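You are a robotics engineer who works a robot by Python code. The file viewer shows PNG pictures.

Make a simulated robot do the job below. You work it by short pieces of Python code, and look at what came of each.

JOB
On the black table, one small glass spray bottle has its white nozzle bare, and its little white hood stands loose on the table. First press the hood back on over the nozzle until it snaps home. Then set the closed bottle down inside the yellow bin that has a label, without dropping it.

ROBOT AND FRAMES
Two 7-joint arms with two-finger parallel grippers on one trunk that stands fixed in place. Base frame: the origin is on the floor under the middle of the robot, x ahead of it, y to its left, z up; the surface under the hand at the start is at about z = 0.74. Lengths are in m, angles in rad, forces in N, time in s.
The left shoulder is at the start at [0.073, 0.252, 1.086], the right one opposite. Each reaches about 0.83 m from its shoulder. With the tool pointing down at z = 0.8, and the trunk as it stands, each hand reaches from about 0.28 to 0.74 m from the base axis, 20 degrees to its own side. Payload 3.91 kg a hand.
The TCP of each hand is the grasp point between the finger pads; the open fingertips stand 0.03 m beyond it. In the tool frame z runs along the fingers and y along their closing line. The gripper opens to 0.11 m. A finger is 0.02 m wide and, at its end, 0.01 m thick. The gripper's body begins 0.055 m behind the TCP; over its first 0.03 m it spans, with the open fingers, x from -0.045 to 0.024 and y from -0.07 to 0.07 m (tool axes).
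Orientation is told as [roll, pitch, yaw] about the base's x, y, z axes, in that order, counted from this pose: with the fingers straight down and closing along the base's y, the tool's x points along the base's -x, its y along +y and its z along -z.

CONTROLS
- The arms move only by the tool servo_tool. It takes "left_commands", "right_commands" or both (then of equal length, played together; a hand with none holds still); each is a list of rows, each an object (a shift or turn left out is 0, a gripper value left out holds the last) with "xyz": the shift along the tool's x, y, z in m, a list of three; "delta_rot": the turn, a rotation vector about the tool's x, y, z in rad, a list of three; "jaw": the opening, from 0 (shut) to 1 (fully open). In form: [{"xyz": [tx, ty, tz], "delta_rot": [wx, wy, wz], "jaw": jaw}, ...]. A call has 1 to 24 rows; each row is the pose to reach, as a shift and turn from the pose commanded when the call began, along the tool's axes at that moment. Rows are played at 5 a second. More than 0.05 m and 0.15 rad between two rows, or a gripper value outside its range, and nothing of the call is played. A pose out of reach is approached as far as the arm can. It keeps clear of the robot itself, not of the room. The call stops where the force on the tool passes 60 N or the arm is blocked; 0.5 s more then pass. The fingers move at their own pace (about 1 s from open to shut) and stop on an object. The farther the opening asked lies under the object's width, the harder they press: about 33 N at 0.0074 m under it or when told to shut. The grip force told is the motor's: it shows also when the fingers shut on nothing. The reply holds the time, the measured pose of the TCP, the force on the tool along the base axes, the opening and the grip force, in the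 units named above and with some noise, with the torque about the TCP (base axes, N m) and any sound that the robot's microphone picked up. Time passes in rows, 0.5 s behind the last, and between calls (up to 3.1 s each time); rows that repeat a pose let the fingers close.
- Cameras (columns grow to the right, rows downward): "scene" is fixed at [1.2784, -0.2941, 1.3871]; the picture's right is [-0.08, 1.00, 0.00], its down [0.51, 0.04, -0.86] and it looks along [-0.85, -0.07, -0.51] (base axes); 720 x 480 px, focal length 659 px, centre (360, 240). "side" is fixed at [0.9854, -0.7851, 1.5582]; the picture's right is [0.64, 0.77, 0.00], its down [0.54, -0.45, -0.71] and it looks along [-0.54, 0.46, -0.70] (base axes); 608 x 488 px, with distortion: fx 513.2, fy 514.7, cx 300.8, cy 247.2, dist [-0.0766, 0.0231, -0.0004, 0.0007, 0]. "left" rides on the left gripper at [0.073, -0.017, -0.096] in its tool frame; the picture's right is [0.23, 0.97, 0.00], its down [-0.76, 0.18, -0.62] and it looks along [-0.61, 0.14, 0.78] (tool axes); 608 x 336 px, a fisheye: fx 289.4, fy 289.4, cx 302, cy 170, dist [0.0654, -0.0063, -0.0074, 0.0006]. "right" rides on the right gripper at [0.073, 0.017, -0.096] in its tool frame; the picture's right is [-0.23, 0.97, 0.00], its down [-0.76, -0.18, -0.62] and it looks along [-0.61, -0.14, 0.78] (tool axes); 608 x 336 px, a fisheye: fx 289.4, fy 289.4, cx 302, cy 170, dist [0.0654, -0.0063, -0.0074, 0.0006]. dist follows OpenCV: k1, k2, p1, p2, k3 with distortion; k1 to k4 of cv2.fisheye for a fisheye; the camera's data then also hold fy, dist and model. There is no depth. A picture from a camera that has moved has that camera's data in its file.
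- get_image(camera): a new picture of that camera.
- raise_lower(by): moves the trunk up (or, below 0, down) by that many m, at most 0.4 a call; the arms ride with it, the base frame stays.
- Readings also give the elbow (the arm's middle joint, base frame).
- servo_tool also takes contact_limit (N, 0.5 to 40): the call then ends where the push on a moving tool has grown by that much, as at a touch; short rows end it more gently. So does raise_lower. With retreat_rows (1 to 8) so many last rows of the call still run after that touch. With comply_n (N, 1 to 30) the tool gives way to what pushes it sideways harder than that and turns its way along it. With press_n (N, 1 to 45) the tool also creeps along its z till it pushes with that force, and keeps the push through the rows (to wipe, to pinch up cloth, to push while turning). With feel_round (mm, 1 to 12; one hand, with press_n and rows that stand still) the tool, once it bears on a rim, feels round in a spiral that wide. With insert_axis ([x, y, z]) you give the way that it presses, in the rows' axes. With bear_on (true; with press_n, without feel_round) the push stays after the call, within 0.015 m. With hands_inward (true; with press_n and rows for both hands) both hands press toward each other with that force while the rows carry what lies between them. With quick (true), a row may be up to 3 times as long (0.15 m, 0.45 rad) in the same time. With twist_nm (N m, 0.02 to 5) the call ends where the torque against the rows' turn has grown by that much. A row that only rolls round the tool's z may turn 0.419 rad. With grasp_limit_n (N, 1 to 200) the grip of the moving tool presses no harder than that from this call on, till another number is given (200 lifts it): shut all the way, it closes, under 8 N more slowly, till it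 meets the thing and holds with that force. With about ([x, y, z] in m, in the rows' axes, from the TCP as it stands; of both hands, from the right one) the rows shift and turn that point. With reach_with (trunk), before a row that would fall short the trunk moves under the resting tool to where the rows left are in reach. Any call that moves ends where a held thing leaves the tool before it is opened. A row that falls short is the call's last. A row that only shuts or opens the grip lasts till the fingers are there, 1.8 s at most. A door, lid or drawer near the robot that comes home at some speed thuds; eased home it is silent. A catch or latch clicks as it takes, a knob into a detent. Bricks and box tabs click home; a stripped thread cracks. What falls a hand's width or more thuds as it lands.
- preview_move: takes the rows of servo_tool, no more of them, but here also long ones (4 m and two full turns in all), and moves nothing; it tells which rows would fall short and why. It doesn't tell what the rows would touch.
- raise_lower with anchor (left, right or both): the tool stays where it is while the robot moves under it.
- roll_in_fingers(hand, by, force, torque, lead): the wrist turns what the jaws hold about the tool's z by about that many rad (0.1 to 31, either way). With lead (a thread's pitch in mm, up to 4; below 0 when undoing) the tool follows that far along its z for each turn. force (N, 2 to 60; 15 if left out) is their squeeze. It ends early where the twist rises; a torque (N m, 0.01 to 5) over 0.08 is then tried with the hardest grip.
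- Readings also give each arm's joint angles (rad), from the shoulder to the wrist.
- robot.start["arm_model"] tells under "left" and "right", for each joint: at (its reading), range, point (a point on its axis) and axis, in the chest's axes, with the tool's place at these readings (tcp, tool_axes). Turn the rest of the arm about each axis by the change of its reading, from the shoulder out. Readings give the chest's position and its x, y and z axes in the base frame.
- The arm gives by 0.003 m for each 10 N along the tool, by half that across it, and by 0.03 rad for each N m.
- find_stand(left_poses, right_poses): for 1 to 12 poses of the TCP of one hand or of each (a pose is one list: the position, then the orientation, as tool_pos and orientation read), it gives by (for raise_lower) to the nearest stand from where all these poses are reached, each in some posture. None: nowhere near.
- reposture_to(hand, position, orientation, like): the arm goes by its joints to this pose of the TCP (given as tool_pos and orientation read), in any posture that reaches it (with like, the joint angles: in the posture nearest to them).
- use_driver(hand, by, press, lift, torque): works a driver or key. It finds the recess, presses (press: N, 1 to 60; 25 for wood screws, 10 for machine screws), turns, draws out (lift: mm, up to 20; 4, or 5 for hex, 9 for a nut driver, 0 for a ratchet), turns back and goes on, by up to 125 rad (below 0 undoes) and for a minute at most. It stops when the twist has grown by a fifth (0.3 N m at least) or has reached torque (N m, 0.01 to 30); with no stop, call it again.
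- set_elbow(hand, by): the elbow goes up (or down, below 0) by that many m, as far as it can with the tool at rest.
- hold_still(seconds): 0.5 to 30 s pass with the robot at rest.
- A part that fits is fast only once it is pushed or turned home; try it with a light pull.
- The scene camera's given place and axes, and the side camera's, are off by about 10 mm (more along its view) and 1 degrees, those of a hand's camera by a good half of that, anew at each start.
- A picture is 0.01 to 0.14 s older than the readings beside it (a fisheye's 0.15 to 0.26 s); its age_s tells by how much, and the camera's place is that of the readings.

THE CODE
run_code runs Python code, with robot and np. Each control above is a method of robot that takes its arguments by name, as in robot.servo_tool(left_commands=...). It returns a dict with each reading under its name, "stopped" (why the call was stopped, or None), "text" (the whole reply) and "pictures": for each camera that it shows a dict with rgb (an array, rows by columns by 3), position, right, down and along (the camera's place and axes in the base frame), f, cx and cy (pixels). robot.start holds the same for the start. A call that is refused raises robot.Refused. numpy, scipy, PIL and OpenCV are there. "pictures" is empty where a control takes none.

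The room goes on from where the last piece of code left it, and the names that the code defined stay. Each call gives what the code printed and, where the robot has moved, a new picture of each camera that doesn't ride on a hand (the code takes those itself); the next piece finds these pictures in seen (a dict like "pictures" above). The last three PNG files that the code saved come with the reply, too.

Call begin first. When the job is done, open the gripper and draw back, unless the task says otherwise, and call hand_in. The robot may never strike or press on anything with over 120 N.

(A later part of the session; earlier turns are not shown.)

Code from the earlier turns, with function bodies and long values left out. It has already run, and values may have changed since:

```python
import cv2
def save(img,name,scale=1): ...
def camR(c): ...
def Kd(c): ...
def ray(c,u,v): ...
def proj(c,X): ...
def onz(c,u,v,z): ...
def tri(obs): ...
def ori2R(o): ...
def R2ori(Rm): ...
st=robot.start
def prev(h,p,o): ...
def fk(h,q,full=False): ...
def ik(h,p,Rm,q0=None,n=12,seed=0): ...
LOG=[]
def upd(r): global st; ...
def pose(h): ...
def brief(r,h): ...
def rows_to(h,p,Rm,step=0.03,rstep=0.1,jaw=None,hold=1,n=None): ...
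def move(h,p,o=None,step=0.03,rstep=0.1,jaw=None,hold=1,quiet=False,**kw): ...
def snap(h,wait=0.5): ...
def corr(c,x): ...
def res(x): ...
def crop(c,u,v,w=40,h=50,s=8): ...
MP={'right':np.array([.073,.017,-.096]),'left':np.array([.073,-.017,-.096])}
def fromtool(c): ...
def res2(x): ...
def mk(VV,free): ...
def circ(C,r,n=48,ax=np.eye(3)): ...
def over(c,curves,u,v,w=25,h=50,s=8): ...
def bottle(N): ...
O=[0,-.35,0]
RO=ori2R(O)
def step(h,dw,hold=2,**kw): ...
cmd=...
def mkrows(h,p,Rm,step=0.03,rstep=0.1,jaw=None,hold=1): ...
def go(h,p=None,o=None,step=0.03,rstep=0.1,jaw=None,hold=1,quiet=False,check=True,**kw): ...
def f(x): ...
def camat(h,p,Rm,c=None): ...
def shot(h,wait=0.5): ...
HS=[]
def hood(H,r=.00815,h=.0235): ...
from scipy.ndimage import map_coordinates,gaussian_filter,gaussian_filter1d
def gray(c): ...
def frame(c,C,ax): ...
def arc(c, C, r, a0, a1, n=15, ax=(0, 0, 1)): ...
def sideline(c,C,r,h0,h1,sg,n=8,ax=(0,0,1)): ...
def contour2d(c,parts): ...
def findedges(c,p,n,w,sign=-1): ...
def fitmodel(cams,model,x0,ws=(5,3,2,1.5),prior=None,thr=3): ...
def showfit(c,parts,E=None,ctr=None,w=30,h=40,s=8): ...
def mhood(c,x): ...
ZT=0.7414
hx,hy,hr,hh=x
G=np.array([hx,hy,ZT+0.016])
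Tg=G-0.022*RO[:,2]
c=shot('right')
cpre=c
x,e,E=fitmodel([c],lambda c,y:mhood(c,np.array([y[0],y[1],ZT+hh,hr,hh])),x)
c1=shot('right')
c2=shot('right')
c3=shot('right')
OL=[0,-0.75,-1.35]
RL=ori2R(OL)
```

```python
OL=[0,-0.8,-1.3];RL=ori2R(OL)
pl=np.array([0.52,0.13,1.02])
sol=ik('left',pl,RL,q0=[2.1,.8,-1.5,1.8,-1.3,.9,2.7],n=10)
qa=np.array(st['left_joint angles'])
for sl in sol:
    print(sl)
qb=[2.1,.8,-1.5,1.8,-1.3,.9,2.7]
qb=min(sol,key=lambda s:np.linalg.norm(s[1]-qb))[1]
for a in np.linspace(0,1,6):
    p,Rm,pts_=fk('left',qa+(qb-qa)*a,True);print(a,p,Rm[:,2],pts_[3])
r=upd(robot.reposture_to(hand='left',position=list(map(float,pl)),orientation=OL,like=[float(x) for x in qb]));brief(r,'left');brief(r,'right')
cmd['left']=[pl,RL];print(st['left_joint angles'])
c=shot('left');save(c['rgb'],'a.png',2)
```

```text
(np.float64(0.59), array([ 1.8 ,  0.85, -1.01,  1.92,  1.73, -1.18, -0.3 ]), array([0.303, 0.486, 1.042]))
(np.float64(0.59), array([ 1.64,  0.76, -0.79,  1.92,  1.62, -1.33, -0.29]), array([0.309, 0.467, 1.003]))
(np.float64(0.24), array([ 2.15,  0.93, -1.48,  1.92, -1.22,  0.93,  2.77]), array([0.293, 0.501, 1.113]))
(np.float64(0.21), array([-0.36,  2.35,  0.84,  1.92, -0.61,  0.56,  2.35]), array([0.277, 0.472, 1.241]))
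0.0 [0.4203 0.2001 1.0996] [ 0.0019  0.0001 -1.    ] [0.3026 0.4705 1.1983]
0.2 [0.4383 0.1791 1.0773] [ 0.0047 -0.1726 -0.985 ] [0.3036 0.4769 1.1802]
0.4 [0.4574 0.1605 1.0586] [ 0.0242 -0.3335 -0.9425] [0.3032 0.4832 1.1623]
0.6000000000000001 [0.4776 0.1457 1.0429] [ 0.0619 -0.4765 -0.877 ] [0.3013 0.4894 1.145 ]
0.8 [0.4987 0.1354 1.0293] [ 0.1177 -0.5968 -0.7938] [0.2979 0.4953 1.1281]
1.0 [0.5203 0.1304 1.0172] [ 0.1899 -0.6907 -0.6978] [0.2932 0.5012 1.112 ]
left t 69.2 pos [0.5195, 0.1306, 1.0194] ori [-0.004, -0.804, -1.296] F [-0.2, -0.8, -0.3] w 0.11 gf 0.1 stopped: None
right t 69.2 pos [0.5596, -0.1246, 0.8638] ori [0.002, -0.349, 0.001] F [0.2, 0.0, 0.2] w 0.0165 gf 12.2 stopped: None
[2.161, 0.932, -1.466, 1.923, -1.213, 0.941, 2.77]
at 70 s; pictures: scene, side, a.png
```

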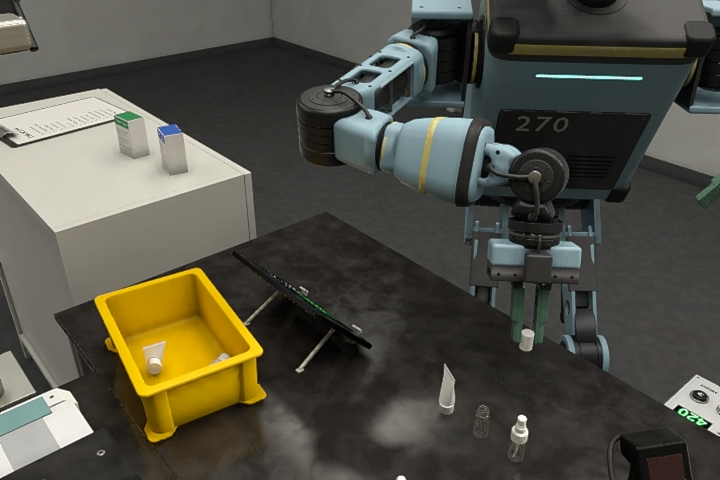

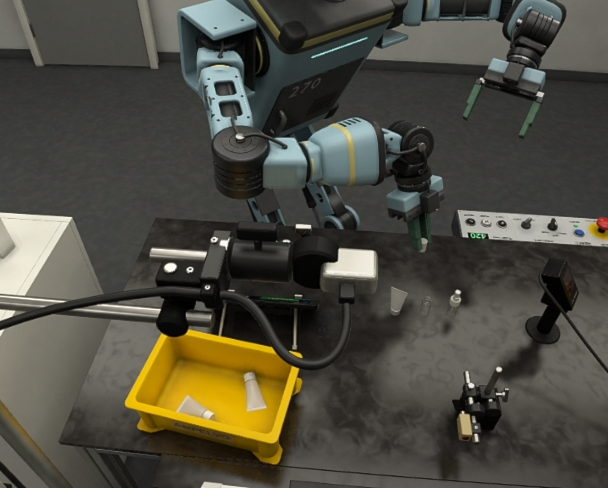

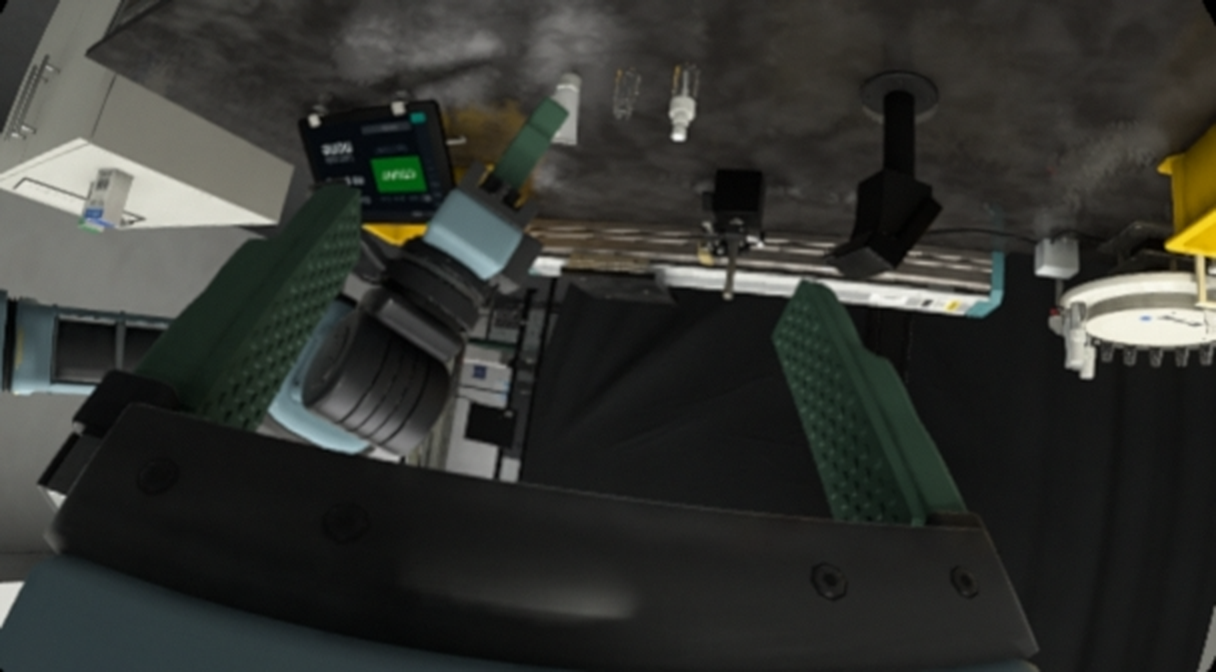

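```python
HB=np.array([0.0088,0.0003,-0.0367])
Nn=np.array([0.680,-0.142,0.8085])
go('right',Nn+[0,0,0.02]-HB,step=0.02)
go('left',[0.62,0.03,0.90],OL)
go('left',[0.645,-0.01,0.83],OL,step=0.01,contact_limit=5)
print(st['left_joint angles'],st['left_elbow'])
cr=shot('right');cl=shot('left',0)
save(np.vstack([cr['rgb'],cl['rgb']]),'a.png',2)
```

```text
right t 71.5 pos [0.6701, -0.1433, 0.8666] ori [0.002, -0.349, 0.001] F [0.2, 0.0, 0.3] w 0.0165 gf 12.3 stopped: None
left t 73.5 pos [0.6193, 0.0287, 0.8994] ori [0.0, -0.804, -1.299] F [1.4, -0.3, 0.3] w 0.11 gf 0.1 stopped: None
left t 77.2 pos [0.6446, -0.0113, 0.8305] ori [-0.002, -0.804, -1.299] F [-0.4, -0.2, -0.7] w 0.11 gf 0.0 stopped: None
[1.838, 0.328, -1.529, 1.173, -1.304, 0.745, 2.456] [0.3858, 0.3306, 1.0113]
at 78 s; pictures: scene, side, a.png
```

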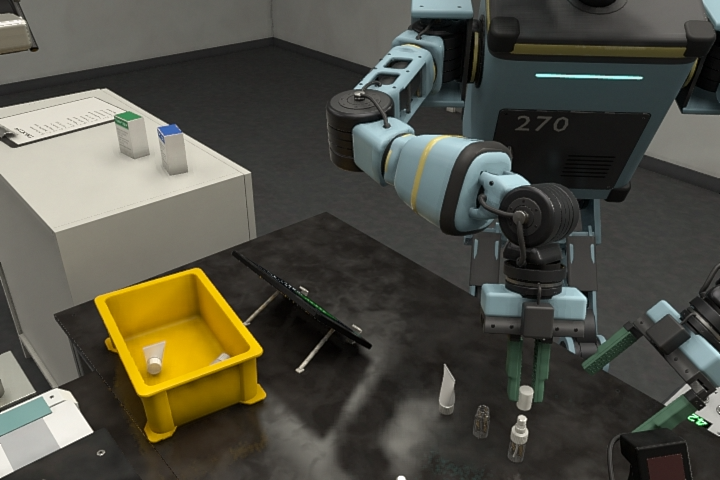

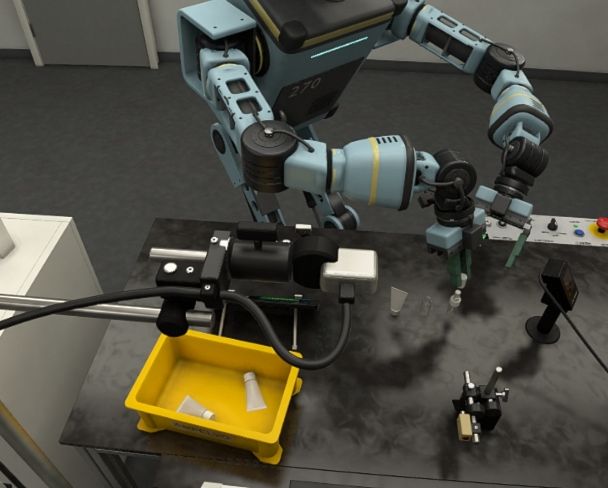

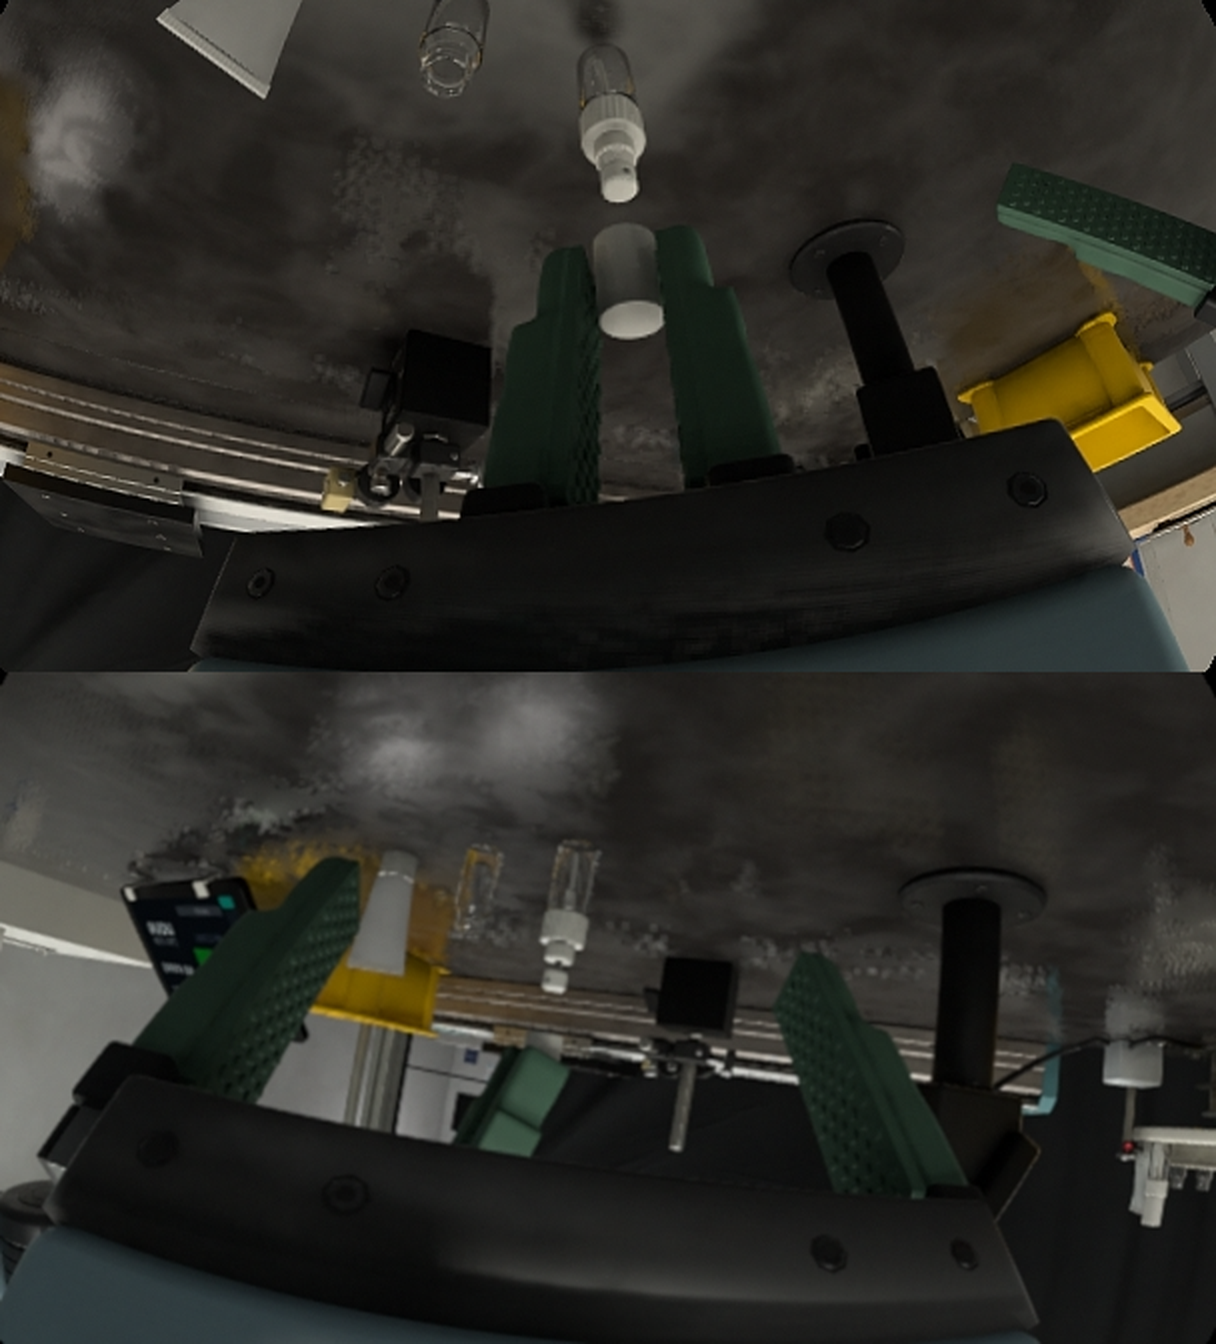

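```python
go('left',[0.653,-0.033,0.838],OL,step=0.005,contact_limit=4)
cr0=shot('right');cl0=shot('left',0)
go('right',Nn+[0,0,0.007]-HB,step=0.003,contact_limit=3)
cr=shot('right');cl=shot('left',0)
def upright(c,C,half=0.035,px=700):
    # virtual pinhole view aimed at C, world up = picture up
    a=C-c['position'];D=np.linalg.norm(a);a/=D;r=np.cross(a,[0,0,1]);r/=np.linalg.norm(r);d=np.cross(a,r)
    g=(np.arange(px)-(px-1)/2)/(px/2)*half;X,Y=np.meshgrid(g,g)
    P=C+X.reshape(-1,1)*r+Y.reshape(-1,1)*d;q=proj(c,P).astype(np.float32).reshape(px,px,2)
    return cv2.remap(c['rgb'],q[...,0],q[...,1],cv2.INTER_CUBIC),r,d
save(np.hstack([upright(cr,Nn)[0],upright(cl,Nn)[0]]),'a.png')
save(np.vstack([cr['rgb'],cl['rgb']]),'b.png',2)
```

```text
left t 79.4 pos [0.6538, -0.0324, 0.8377] ori [0.0, -0.804, -1.299] F [-0.2, 0.8, -0.1] w 0.11 gf 0.1 stopped: None
right t 81.3 pos [0.6732, -0.1403, 0.8522] ori [0.002, -0.349, 0.001] F [0.0, 0.0, -0.1] w 0.0165 gf 12.4 stopped: None
at 82 s; pictures: scene, side, a.png, b.png
```

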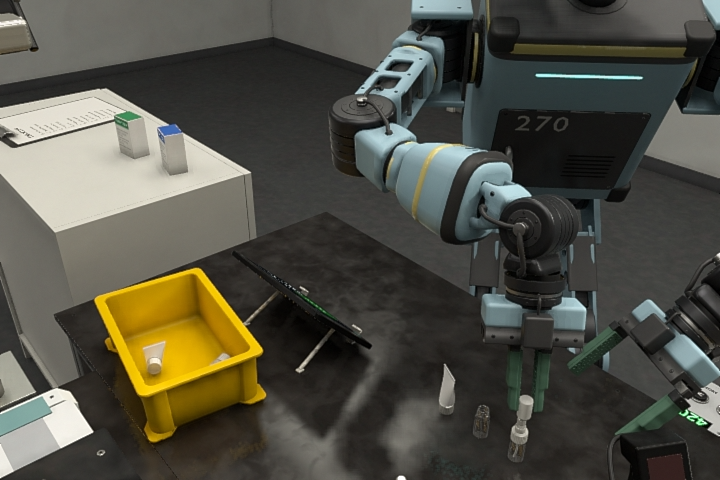

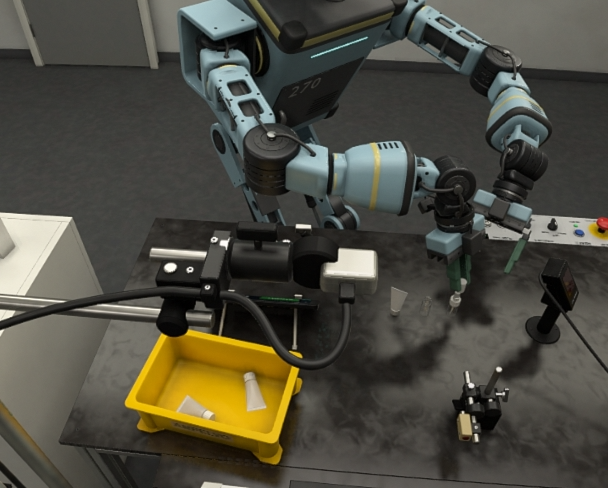

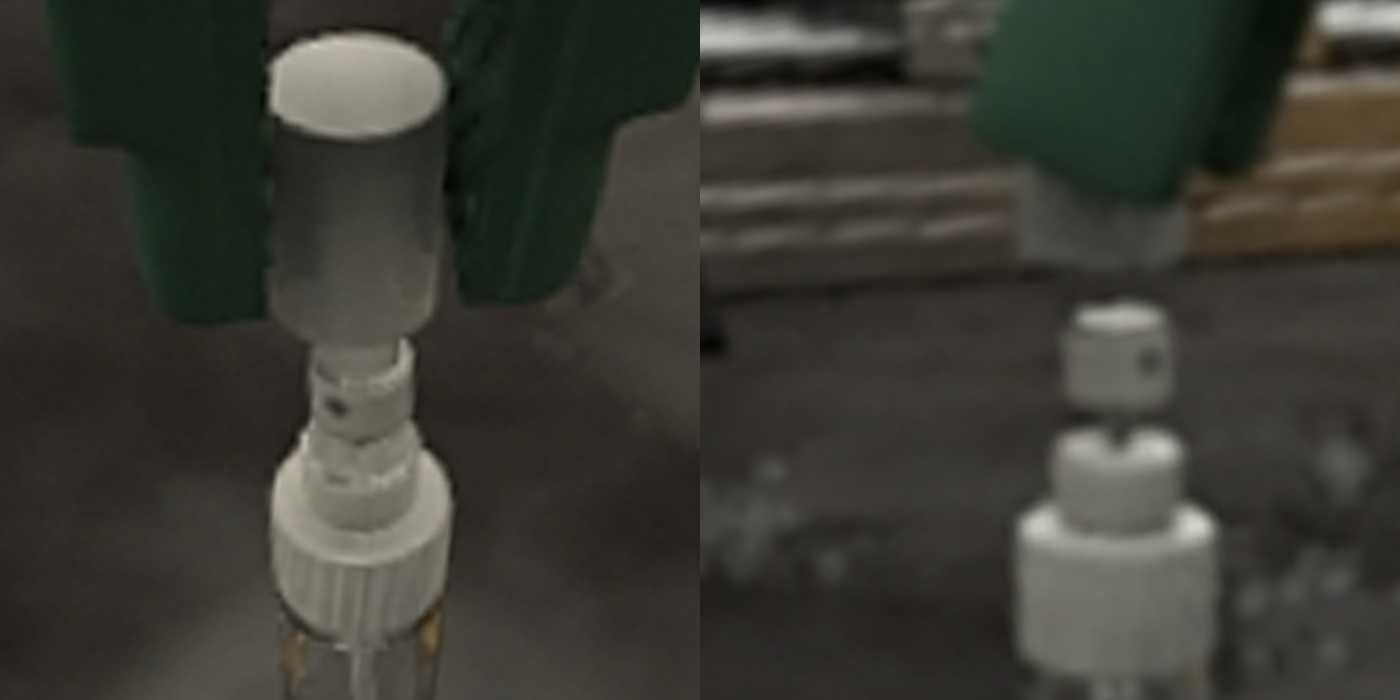

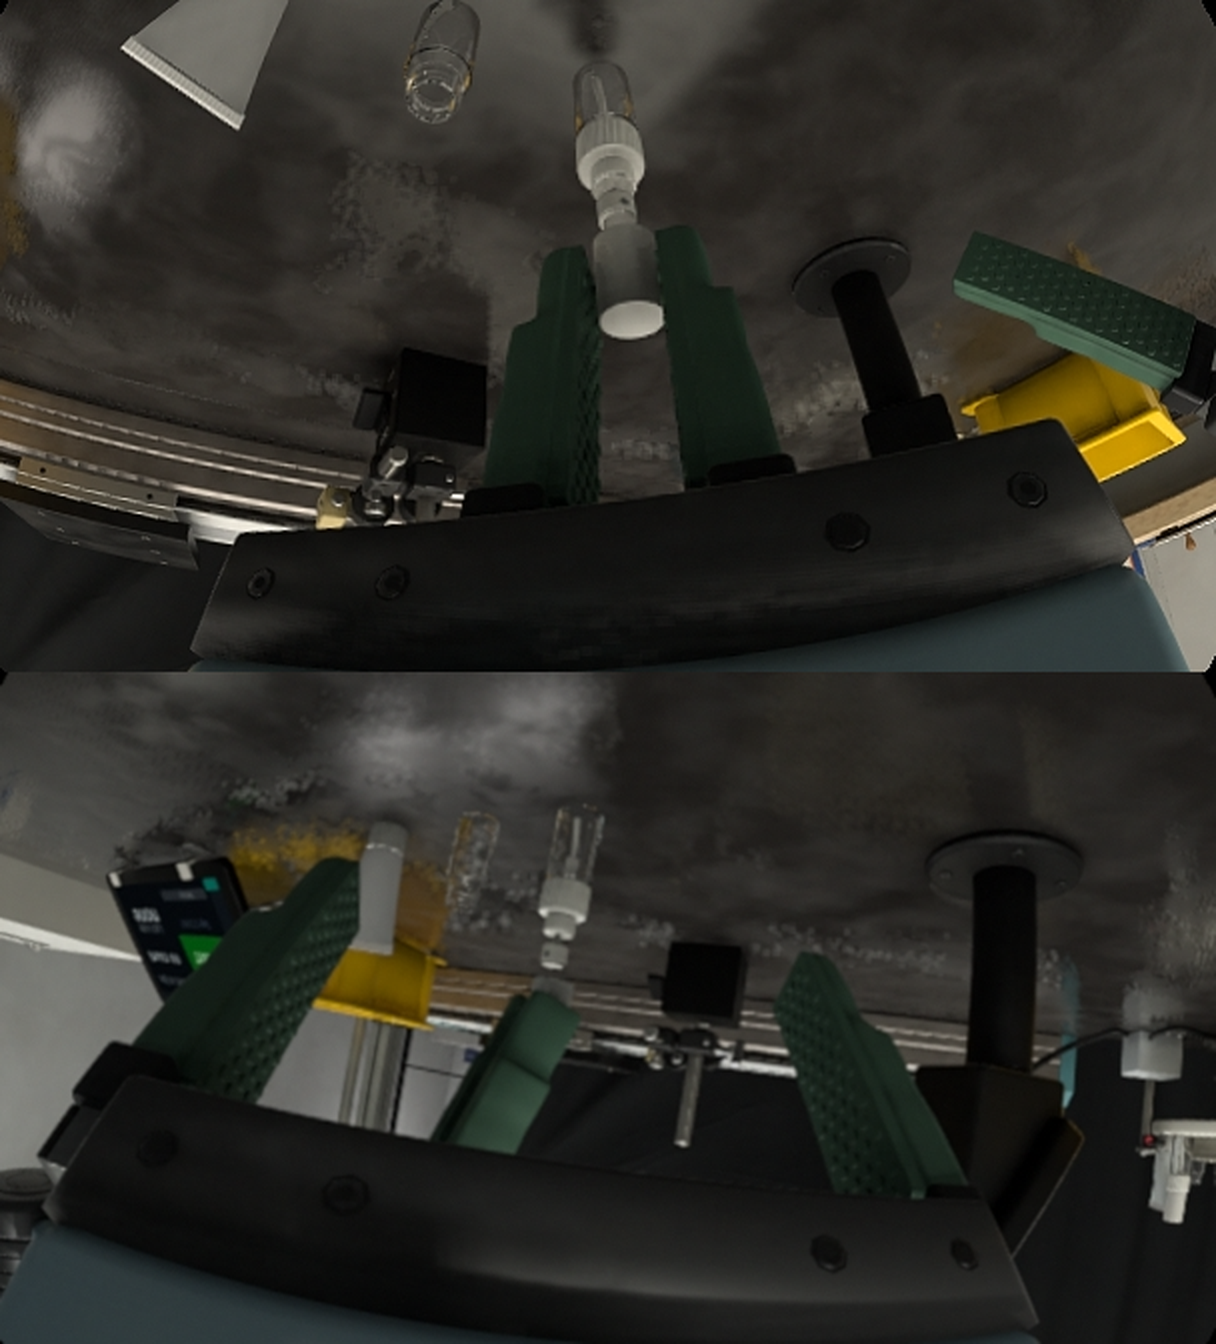

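```python
def corr_xy(dr,dl):
    r1=upright(cr,Nn,px=4)[1];r2=upright(cl,Nn,px=4)[1]
    return np.r_[np.linalg.solve(np.array([r1[:2],r2[:2]]),np.array([dr,dl])/1000),0]
d=corr_xy(0.9,1.35);print(d)
go('right',cmd['right'][0]+d+[0,0,-0.003],step=0.002,hold=2,contact_limit=3)
def both(name='a.png',C=None,half=0.025):
    global cr,cl
    C=Nn-[0,0,.005] if C is None else C
    cr=shot('right');cl=shot('left',0)
    ims=[]
    for c in (cr,cl):
        c['rgb']=np.mean([c['rgb']]+[robot.get_image(camera=c['hand'])['pictures'][c['hand']]['rgb'] for _ in range(2)],0).astype(np.uint8)
        im=upright(c,C,half,px=750)[0];ims.append(np.clip((im/255.)**.8*300,0,255).astype(np.uint8))
    save(np.hstack(ims),name);return ims
ims=both()
def edges(im,y0,y1,x0=150,x1=600):
    g=im[y0:y1].astype(float).mean((0,2));d=gaussian_filter1d(g,3,order=1)
    a=x0+d[x0:375].argmax();b=375+d[375:x1].argmin();return a,b,round((a+b)/2/15,2),round((b-a)/15,1)
for im in ims:
    print([ (y,)+tuple(map(float,edges(im,y,y+20)[2:])) for y in range(140,700,30)])
```

```text
[-0.0012 -0.0008  0.    ]
right t 82.8 pos [0.6697, -0.1414, 0.8488] ori [0.002, -0.349, 0.001] F [0.4, 0.9, -0.5] w 0.0165 gf 13.0 stopped: None
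[(140, 26.6, 17.5), (170, 26.73, 17.6), (200, 26.63, 17.1), (230, 26.07, 17.6), (260, 26.0, 17.3), (290, 25.93, 16.8), (320, 26.3, 13.8), (350, 25.1, 10.5), (380, 25.03, 10.2), (410, 25.0, 10.5), (440, 25.1, 12.1), (470, 25.1, 15.3), (500, 25.13, 17.5), (530, 25.03, 18.5), (560, 25.03, 18.1), (590, 24.93, 18.3), (620, 25.1, 17.8), (650, 25.07, 17.3), (680, 24.97, 15.7)]
[(140, 25.17, 1.8), (170, 25.43, 2.5), (200, 26.63, 5.7), (230, 28.87, 13.9), (260, 29.2, 15.2), (290, 27.43, 19.4), (320, 24.33, 19.5), (350, 23.97, 26.3), (380, 28.97, 13.7), (410, 31.0, 12.1), (440, 31.5, 13.1), (470, 31.37, 12.9), (500, 31.53, 13.2), (530, 31.7, 16.5), (560, 23.87, 3.6), (590, 30.83, 18.2), (620, 28.9, 14.9), (650, 28.17, 12.9), (680, 30.07, 16.3)]
at 83 s; pictures: scene, side, a.png
```

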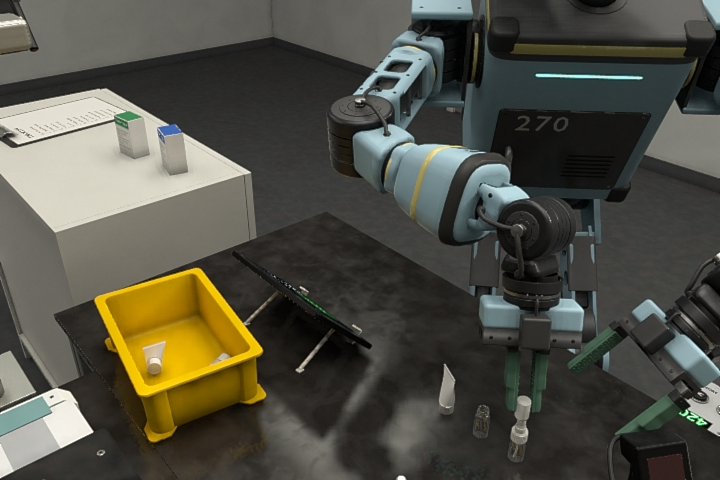

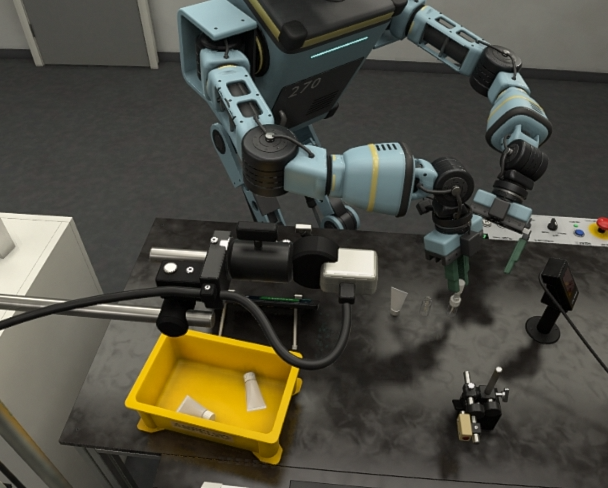

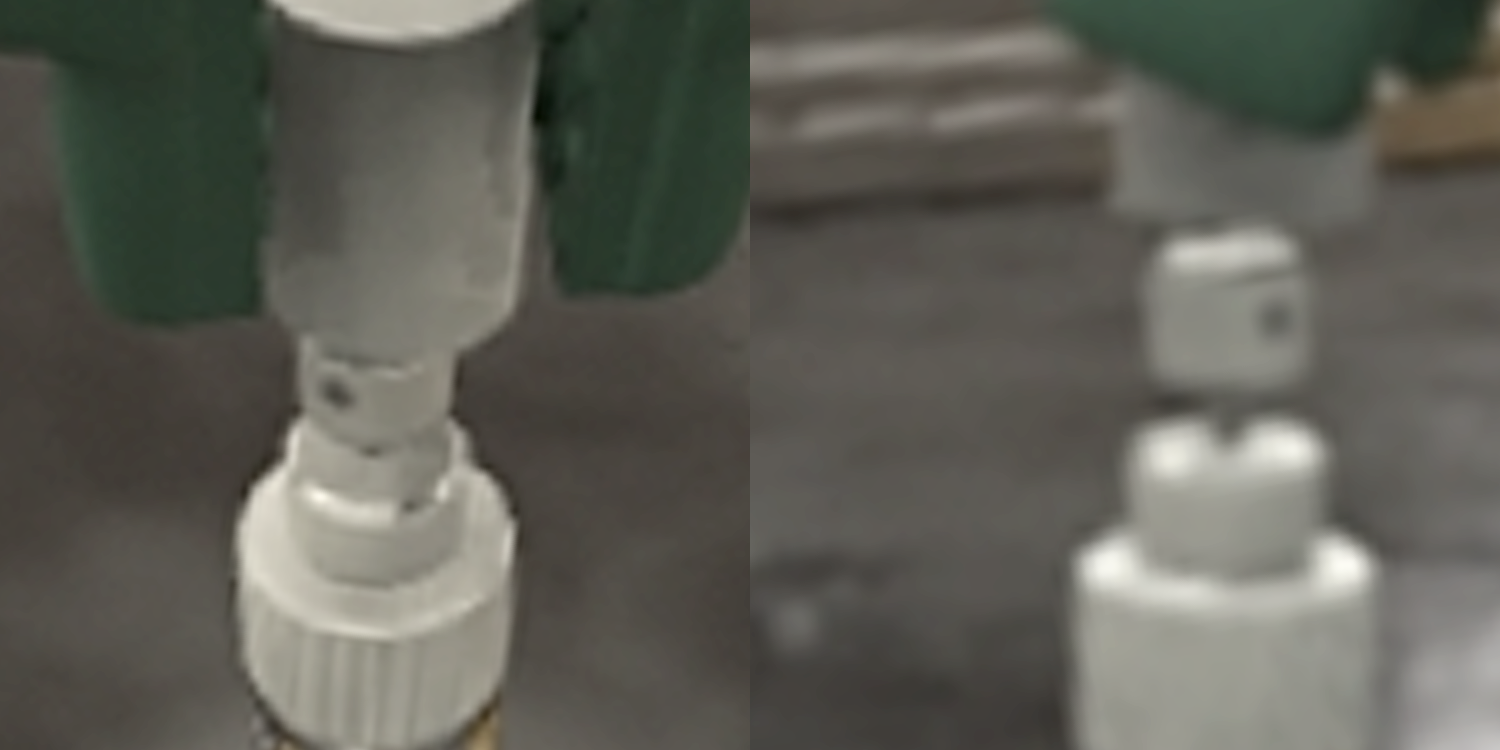

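```python
d=corr_xy(-0.6,-0.7);print(d)
go('right',cmd['right'][0]+d+[0,0,-0.0005],step=0.002,hold=2,contact_limit=3)
def both(name='a.png',C=None,half=0.025):
    global cr,cl
    C=Nn-[0,0,.005] if C is None else C
    cr=shot('right');cl=shot('left',0)
    ims=[]
    for c,off in ((cr,0),(cl,0.0068)):
        c['rgb']=np.mean([c['rgb']]+[robot.get_image(camera=c['hand'])['pictures'][c['hand']]['rgb'] for _ in range(2)],0).astype(np.uint8)
        rr=upright(c,C,half,px=4)[1]
        im=upright(c,C+rr*off,half,px=750)[0];ims.append(np.clip((im/255.)**.8*300,0,255).astype(np.uint8))
    save(np.hstack(ims),name)
    for im in ims: print([ (y,)+tuple(map(float,edges(im,y,y+20,190,560)[2:])) for y in range(140,700,30)])
    return ims
ims=both()
```

```text
[0.0005 0.0005 0.    ]
right t 84.2 pos [0.6712, -0.1433, 0.8483] ori [0.002, -0.349, 0.001] F [0.7, 0.0, -0.1] w 0.0165 gf 12.3 stopped: None
[(140, 25.97, 17.4), (170, 28.37, 12.9), (200, 26.0, 16.9), (230, 25.5, 17.4), (260, 25.33, 17.3), (290, 25.33, 16.7), (320, 25.93, 13.5), (350, 24.67, 10.7), (380, 24.87, 10.4), (410, 24.67, 10.3), (440, 24.8, 12.4), (470, 24.73, 14.3), (500, 24.73, 17.5), (530, 24.93, 18.4), (560, 24.77, 18.5), (590, 24.67, 18.3), (620, 24.87, 18.1), (650, 24.97, 17.7), (680, 24.67, 16.4)]
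[(140, 24.07, 17.5), (170, 24.23, 17.3), (200, 23.83, 17.3), (230, 25.13, 7.7), (260, 25.07, 10.0), (290, 24.9, 10.7), (320, 25.17, 10.7), (350, 25.03, 10.6), (380, 26.03, 7.3), (410, 24.87, 10.8), (440, 25.13, 12.3), (470, 24.73, 12.7), (500, 25.03, 12.9), (530, 25.07, 16.7), (560, 24.93, 19.2), (590, 24.9, 19.8), (620, 24.87, 20.3), (650, 25.0, 20.0), (680, 25.13, 19.7)]
at 85 s; pictures: scene, side, a.png
```

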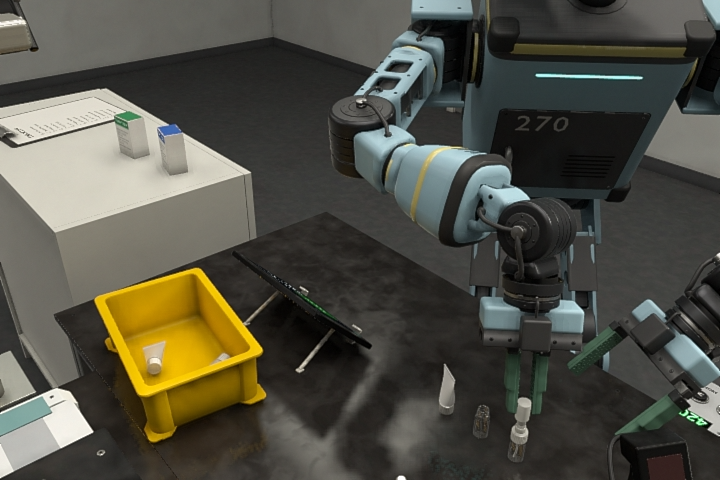

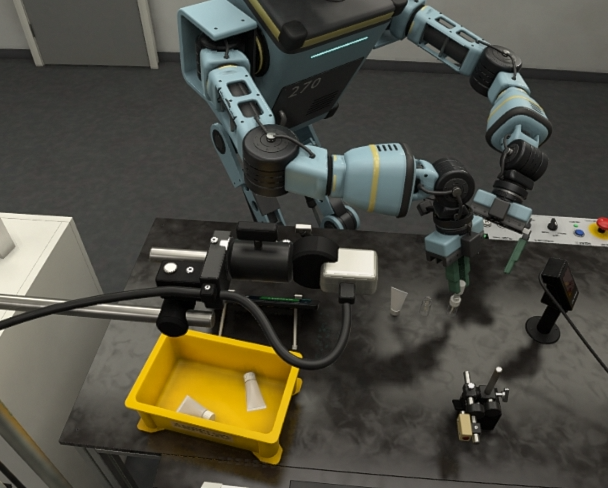

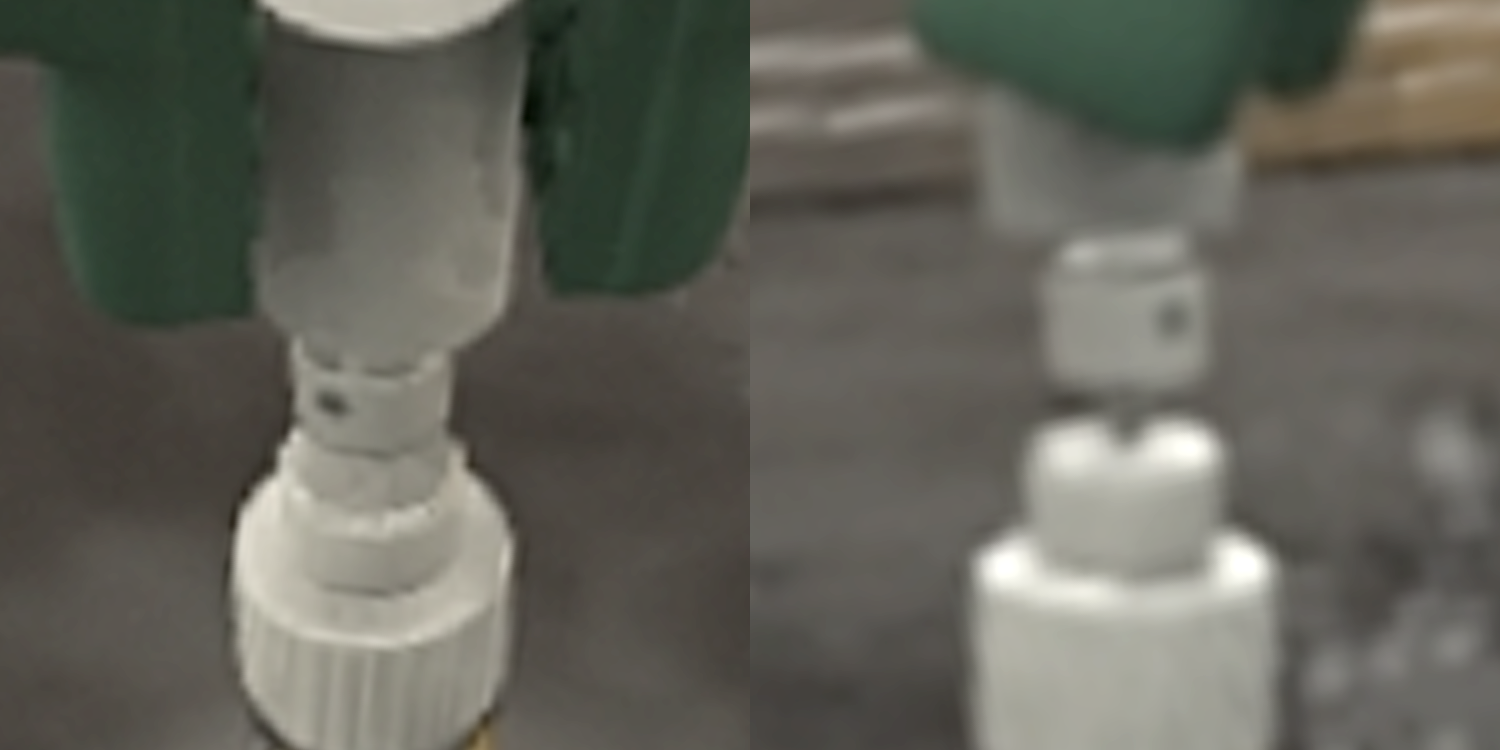

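```python
d=corr_xy(-0.2,0.5);print(d)
go('right',cmd['right'][0]+d,hold=2)
ims=both('a.png')
r=go('right',cmd['right'][0]+[0,0,-0.003],step=0.001,hold=2,contact_limit=2)
ims=both('b.png');brief(LOG[-1],'right')
```

```text
[-0.0006  0.0003  0.    ]
right t 85.3 pos [0.67, -0.1429, 0.8485] ori [0.002, -0.349, 0.001] F [0.1, 0.4, 0.1] w 0.0165 gf 12.2 stopped: None
[(140, 25.6, 17.7), (170, 25.87, 17.6), (200, 25.9, 17.0), (230, 25.57, 17.0), (260, 25.13, 17.5), (290, 25.17, 16.7), (320, 25.33, 14.7), (350, 25.27, 10.5), (380, 25.37, 10.5), (410, 25.13, 10.5), (440, 25.3, 12.5), (470, 25.53, 14.8), (500, 25.23, 17.5), (530, 25.33, 18.3), (560, 25.33, 18.5), (590, 25.33, 18.1), (620, 25.3, 17.8), (650, 25.47, 17.7), (680, 25.3, 16.3)]
[(140, 25.17, 17.8), (170, 24.47, 17.3), (200, 24.63, 17.3), (230, 22.83, 13.0), (260, 24.77, 10.9), (290, 24.9, 10.7), (320, 25.13, 10.9), (350, 25.1, 10.7), (380, 24.8, 4.7), (410, 24.93, 10.8), (440, 24.87, 11.7), (470, 24.73, 12.7), (500, 25.0, 12.8), (530, 25.1, 16.7), (560, 24.93, 19.2), (590, 24.97, 19.8), (620, 24.93, 20.4), (650, 25.03, 20.1), (680, 25.03, 19.7)]
right t 87.0 pos [0.6699, -0.143, 0.8442] ori [0.002, -0.349, 0.001] F [-0.7, -0.4, -0.7] w 0.0165 gf 12.0 stopped: None
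[(140, 25.67, 17.6), (170, 25.5, 17.7), (200, 25.87, 17.3), (230, 25.87, 16.9), (260, 25.6, 16.8), (290, 25.13, 17.2), (320, 25.17, 16.6), (350, 25.37, 14.9), (380, 25.03, 10.3), (410, 25.13, 11.1), (440, 25.2, 12.3), (470, 25.03, 15.7), (500, 25.13, 17.9), (530, 25.13, 18.4), (560, 25.03, 18.3), (590, 25.3, 18.3), (620, 25.27, 17.9), (650, 25.27, 17.5), (680, 25.17, 15.7)]
[(140, 26.87, 19.6), (170, 24.1, 14.9), (200, 25.87, 17.7), (230, 25.9, 17.3), (260, 25.9, 16.3), (290, 23.37, 7.8), (320, 23.33, 7.7), (350, 25.13, 10.3), (380, 26.23, 5.9), (410, 24.93, 10.7), (440, 25.17, 12.3), (470, 24.77, 12.7), (500, 24.9, 13.0), (530, 25.07, 16.7), (560, 24.93, 19.2), (590, 24.9, 19.8), (620, 24.9, 20.3), (650, 25.03, 19.9), (680, 25.13, 19.7)]
right t 87.5 pos [0.6699, -0.1429, 0.8444] ori [0.002, -0.349, 0.001] F [0.4, 0.5, -0.3] w 0.0165 gf 12.1 stopped: None
at 88 s; pictures: scene, side, a.png, b.png
```

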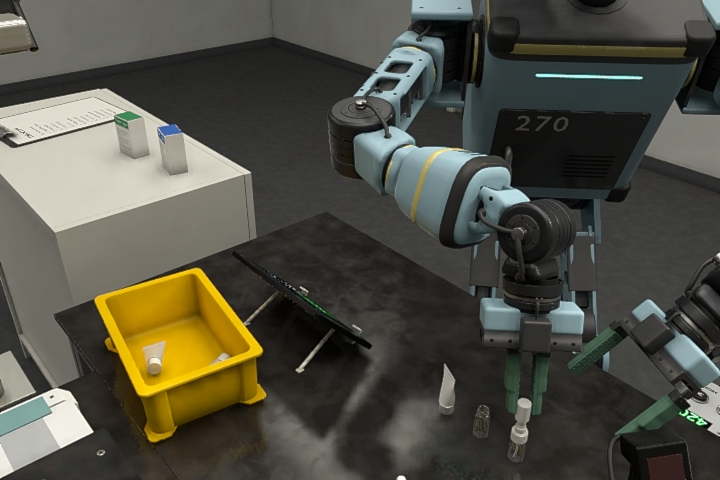

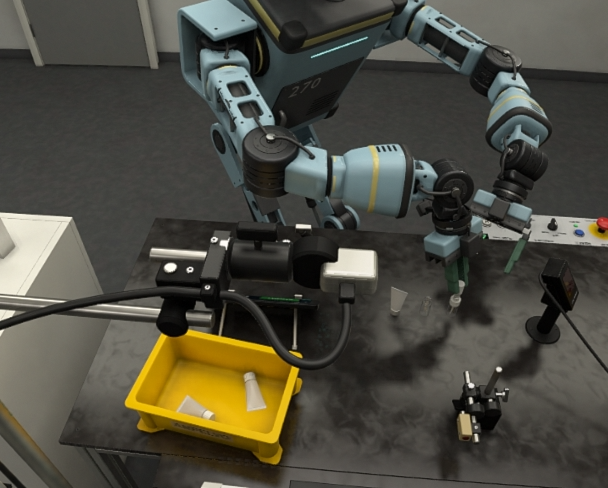

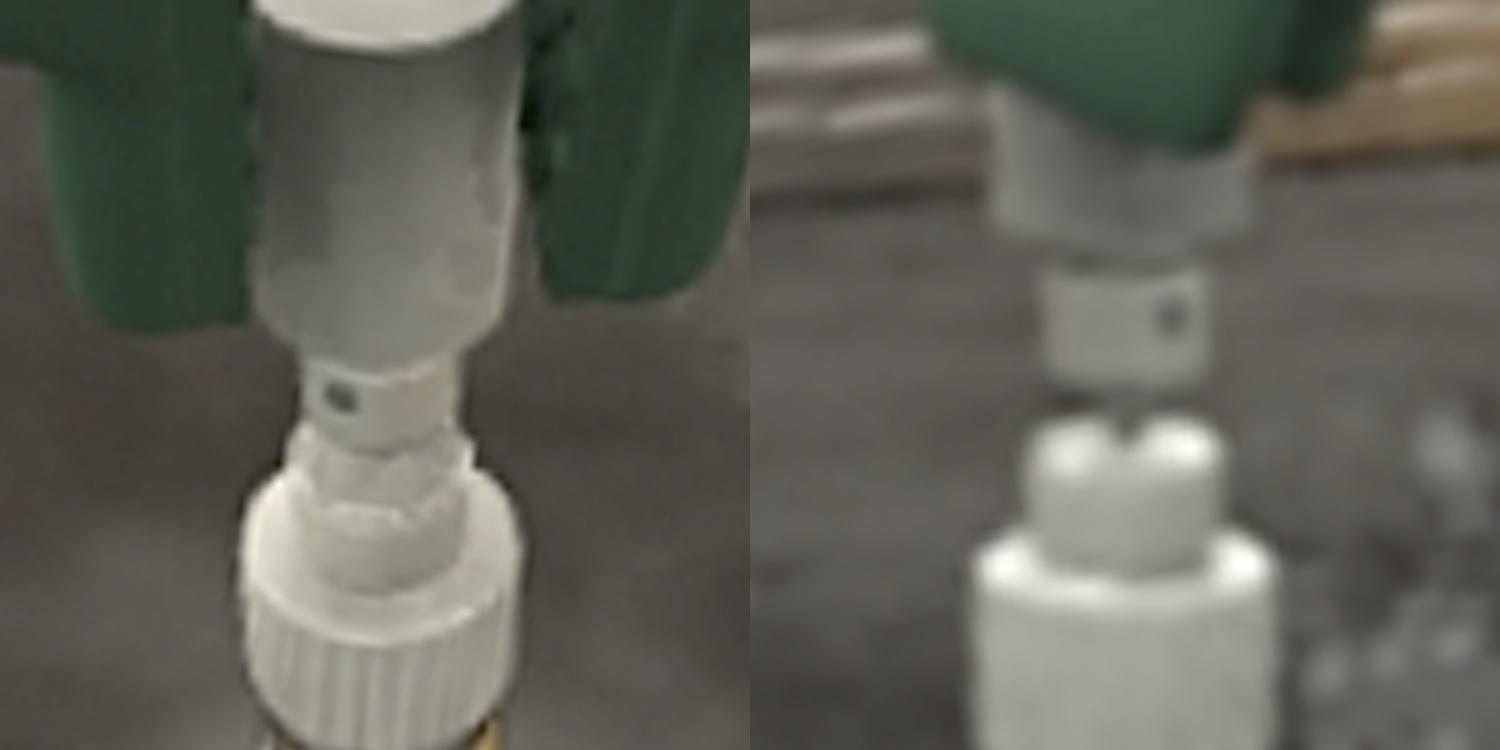

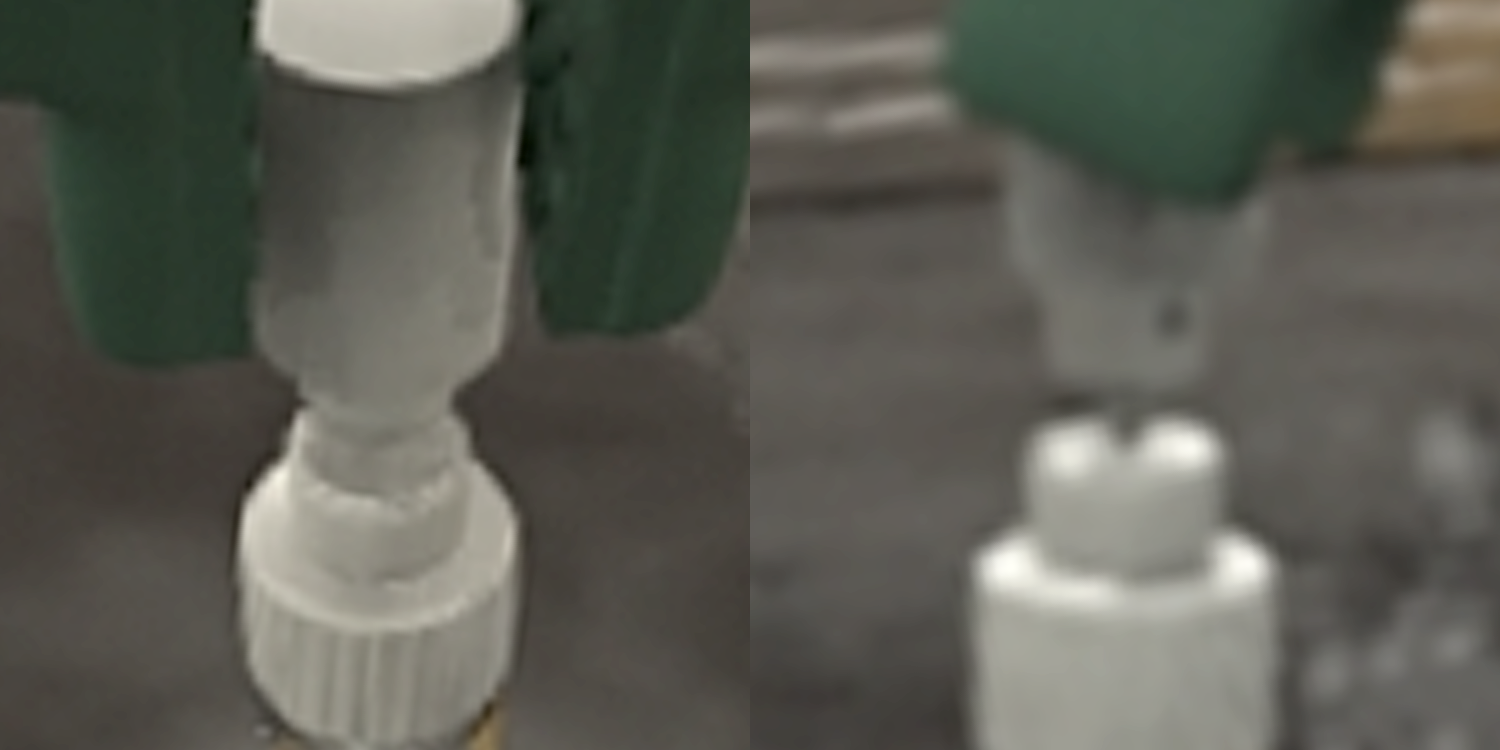

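```python
r=go('right',cmd['right'][0]+corr_xy(0,-0.2)+[0,0,-0.008],step=0.001,hold=2,contact_limit=2)
ims=both('a.png',C=Nn-[0,0,.012]);brief(LOG[-1],'right');print(cmd['right'][0])
```

```text
right t 89.9 pos [0.6697, -0.1438, 0.8359] ori [0.002, -0.349, 0.001] F [-0.9, -1.0, 0.0] w 0.0165 gf 12.4 stopped: None
[(140, 25.67, 17.6), (170, 25.47, 17.6), (200, 25.77, 17.1), (230, 28.1, 12.6), (260, 25.47, 17.1), (290, 25.17, 17.3), (320, 25.23, 16.6), (350, 25.57, 15.4), (380, 24.53, 14.3), (410, 24.5, 16.5), (440, 24.53, 18.7), (470, 24.5, 18.9), (500, 24.47, 18.9), (530, 24.53, 18.4), (560, 24.4, 18.3), (590, 24.4, 17.6), (620, 24.47, 15.6), (650, 25.53, 14.4), (680, 27.3, 10.2)]
[(140, 29.17, 15.8), (170, 25.3, 15.3), (200, 21.4, 8.3), (230, 26.27, 17.3), (260, 26.33, 16.7), (290, 26.27, 16.1), (320, 25.03, 11.0), (350, 24.53, 12.5), (380, 24.83, 12.9), (410, 24.93, 13.3), (440, 24.83, 19.0), (470, 24.77, 19.8), (500, 25.0, 20.0), (530, 25.0, 20.4), (560, 25.07, 20.0), (590, 24.73, 20.3), (620, 25.0, 20.1), (650, 24.9, 19.1), (680, 25.33, 17.3)]
right t 90.4 pos [0.6698, -0.1439, 0.8359] ori [0.002, -0.349, 0.001] F [-0.5, 0.0, -0.1] w 0.0165 gf 12.4 stopped: None
[ 0.6702 -0.1423  0.8377]
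at 90 s; pictures: scene, side, a.png
```

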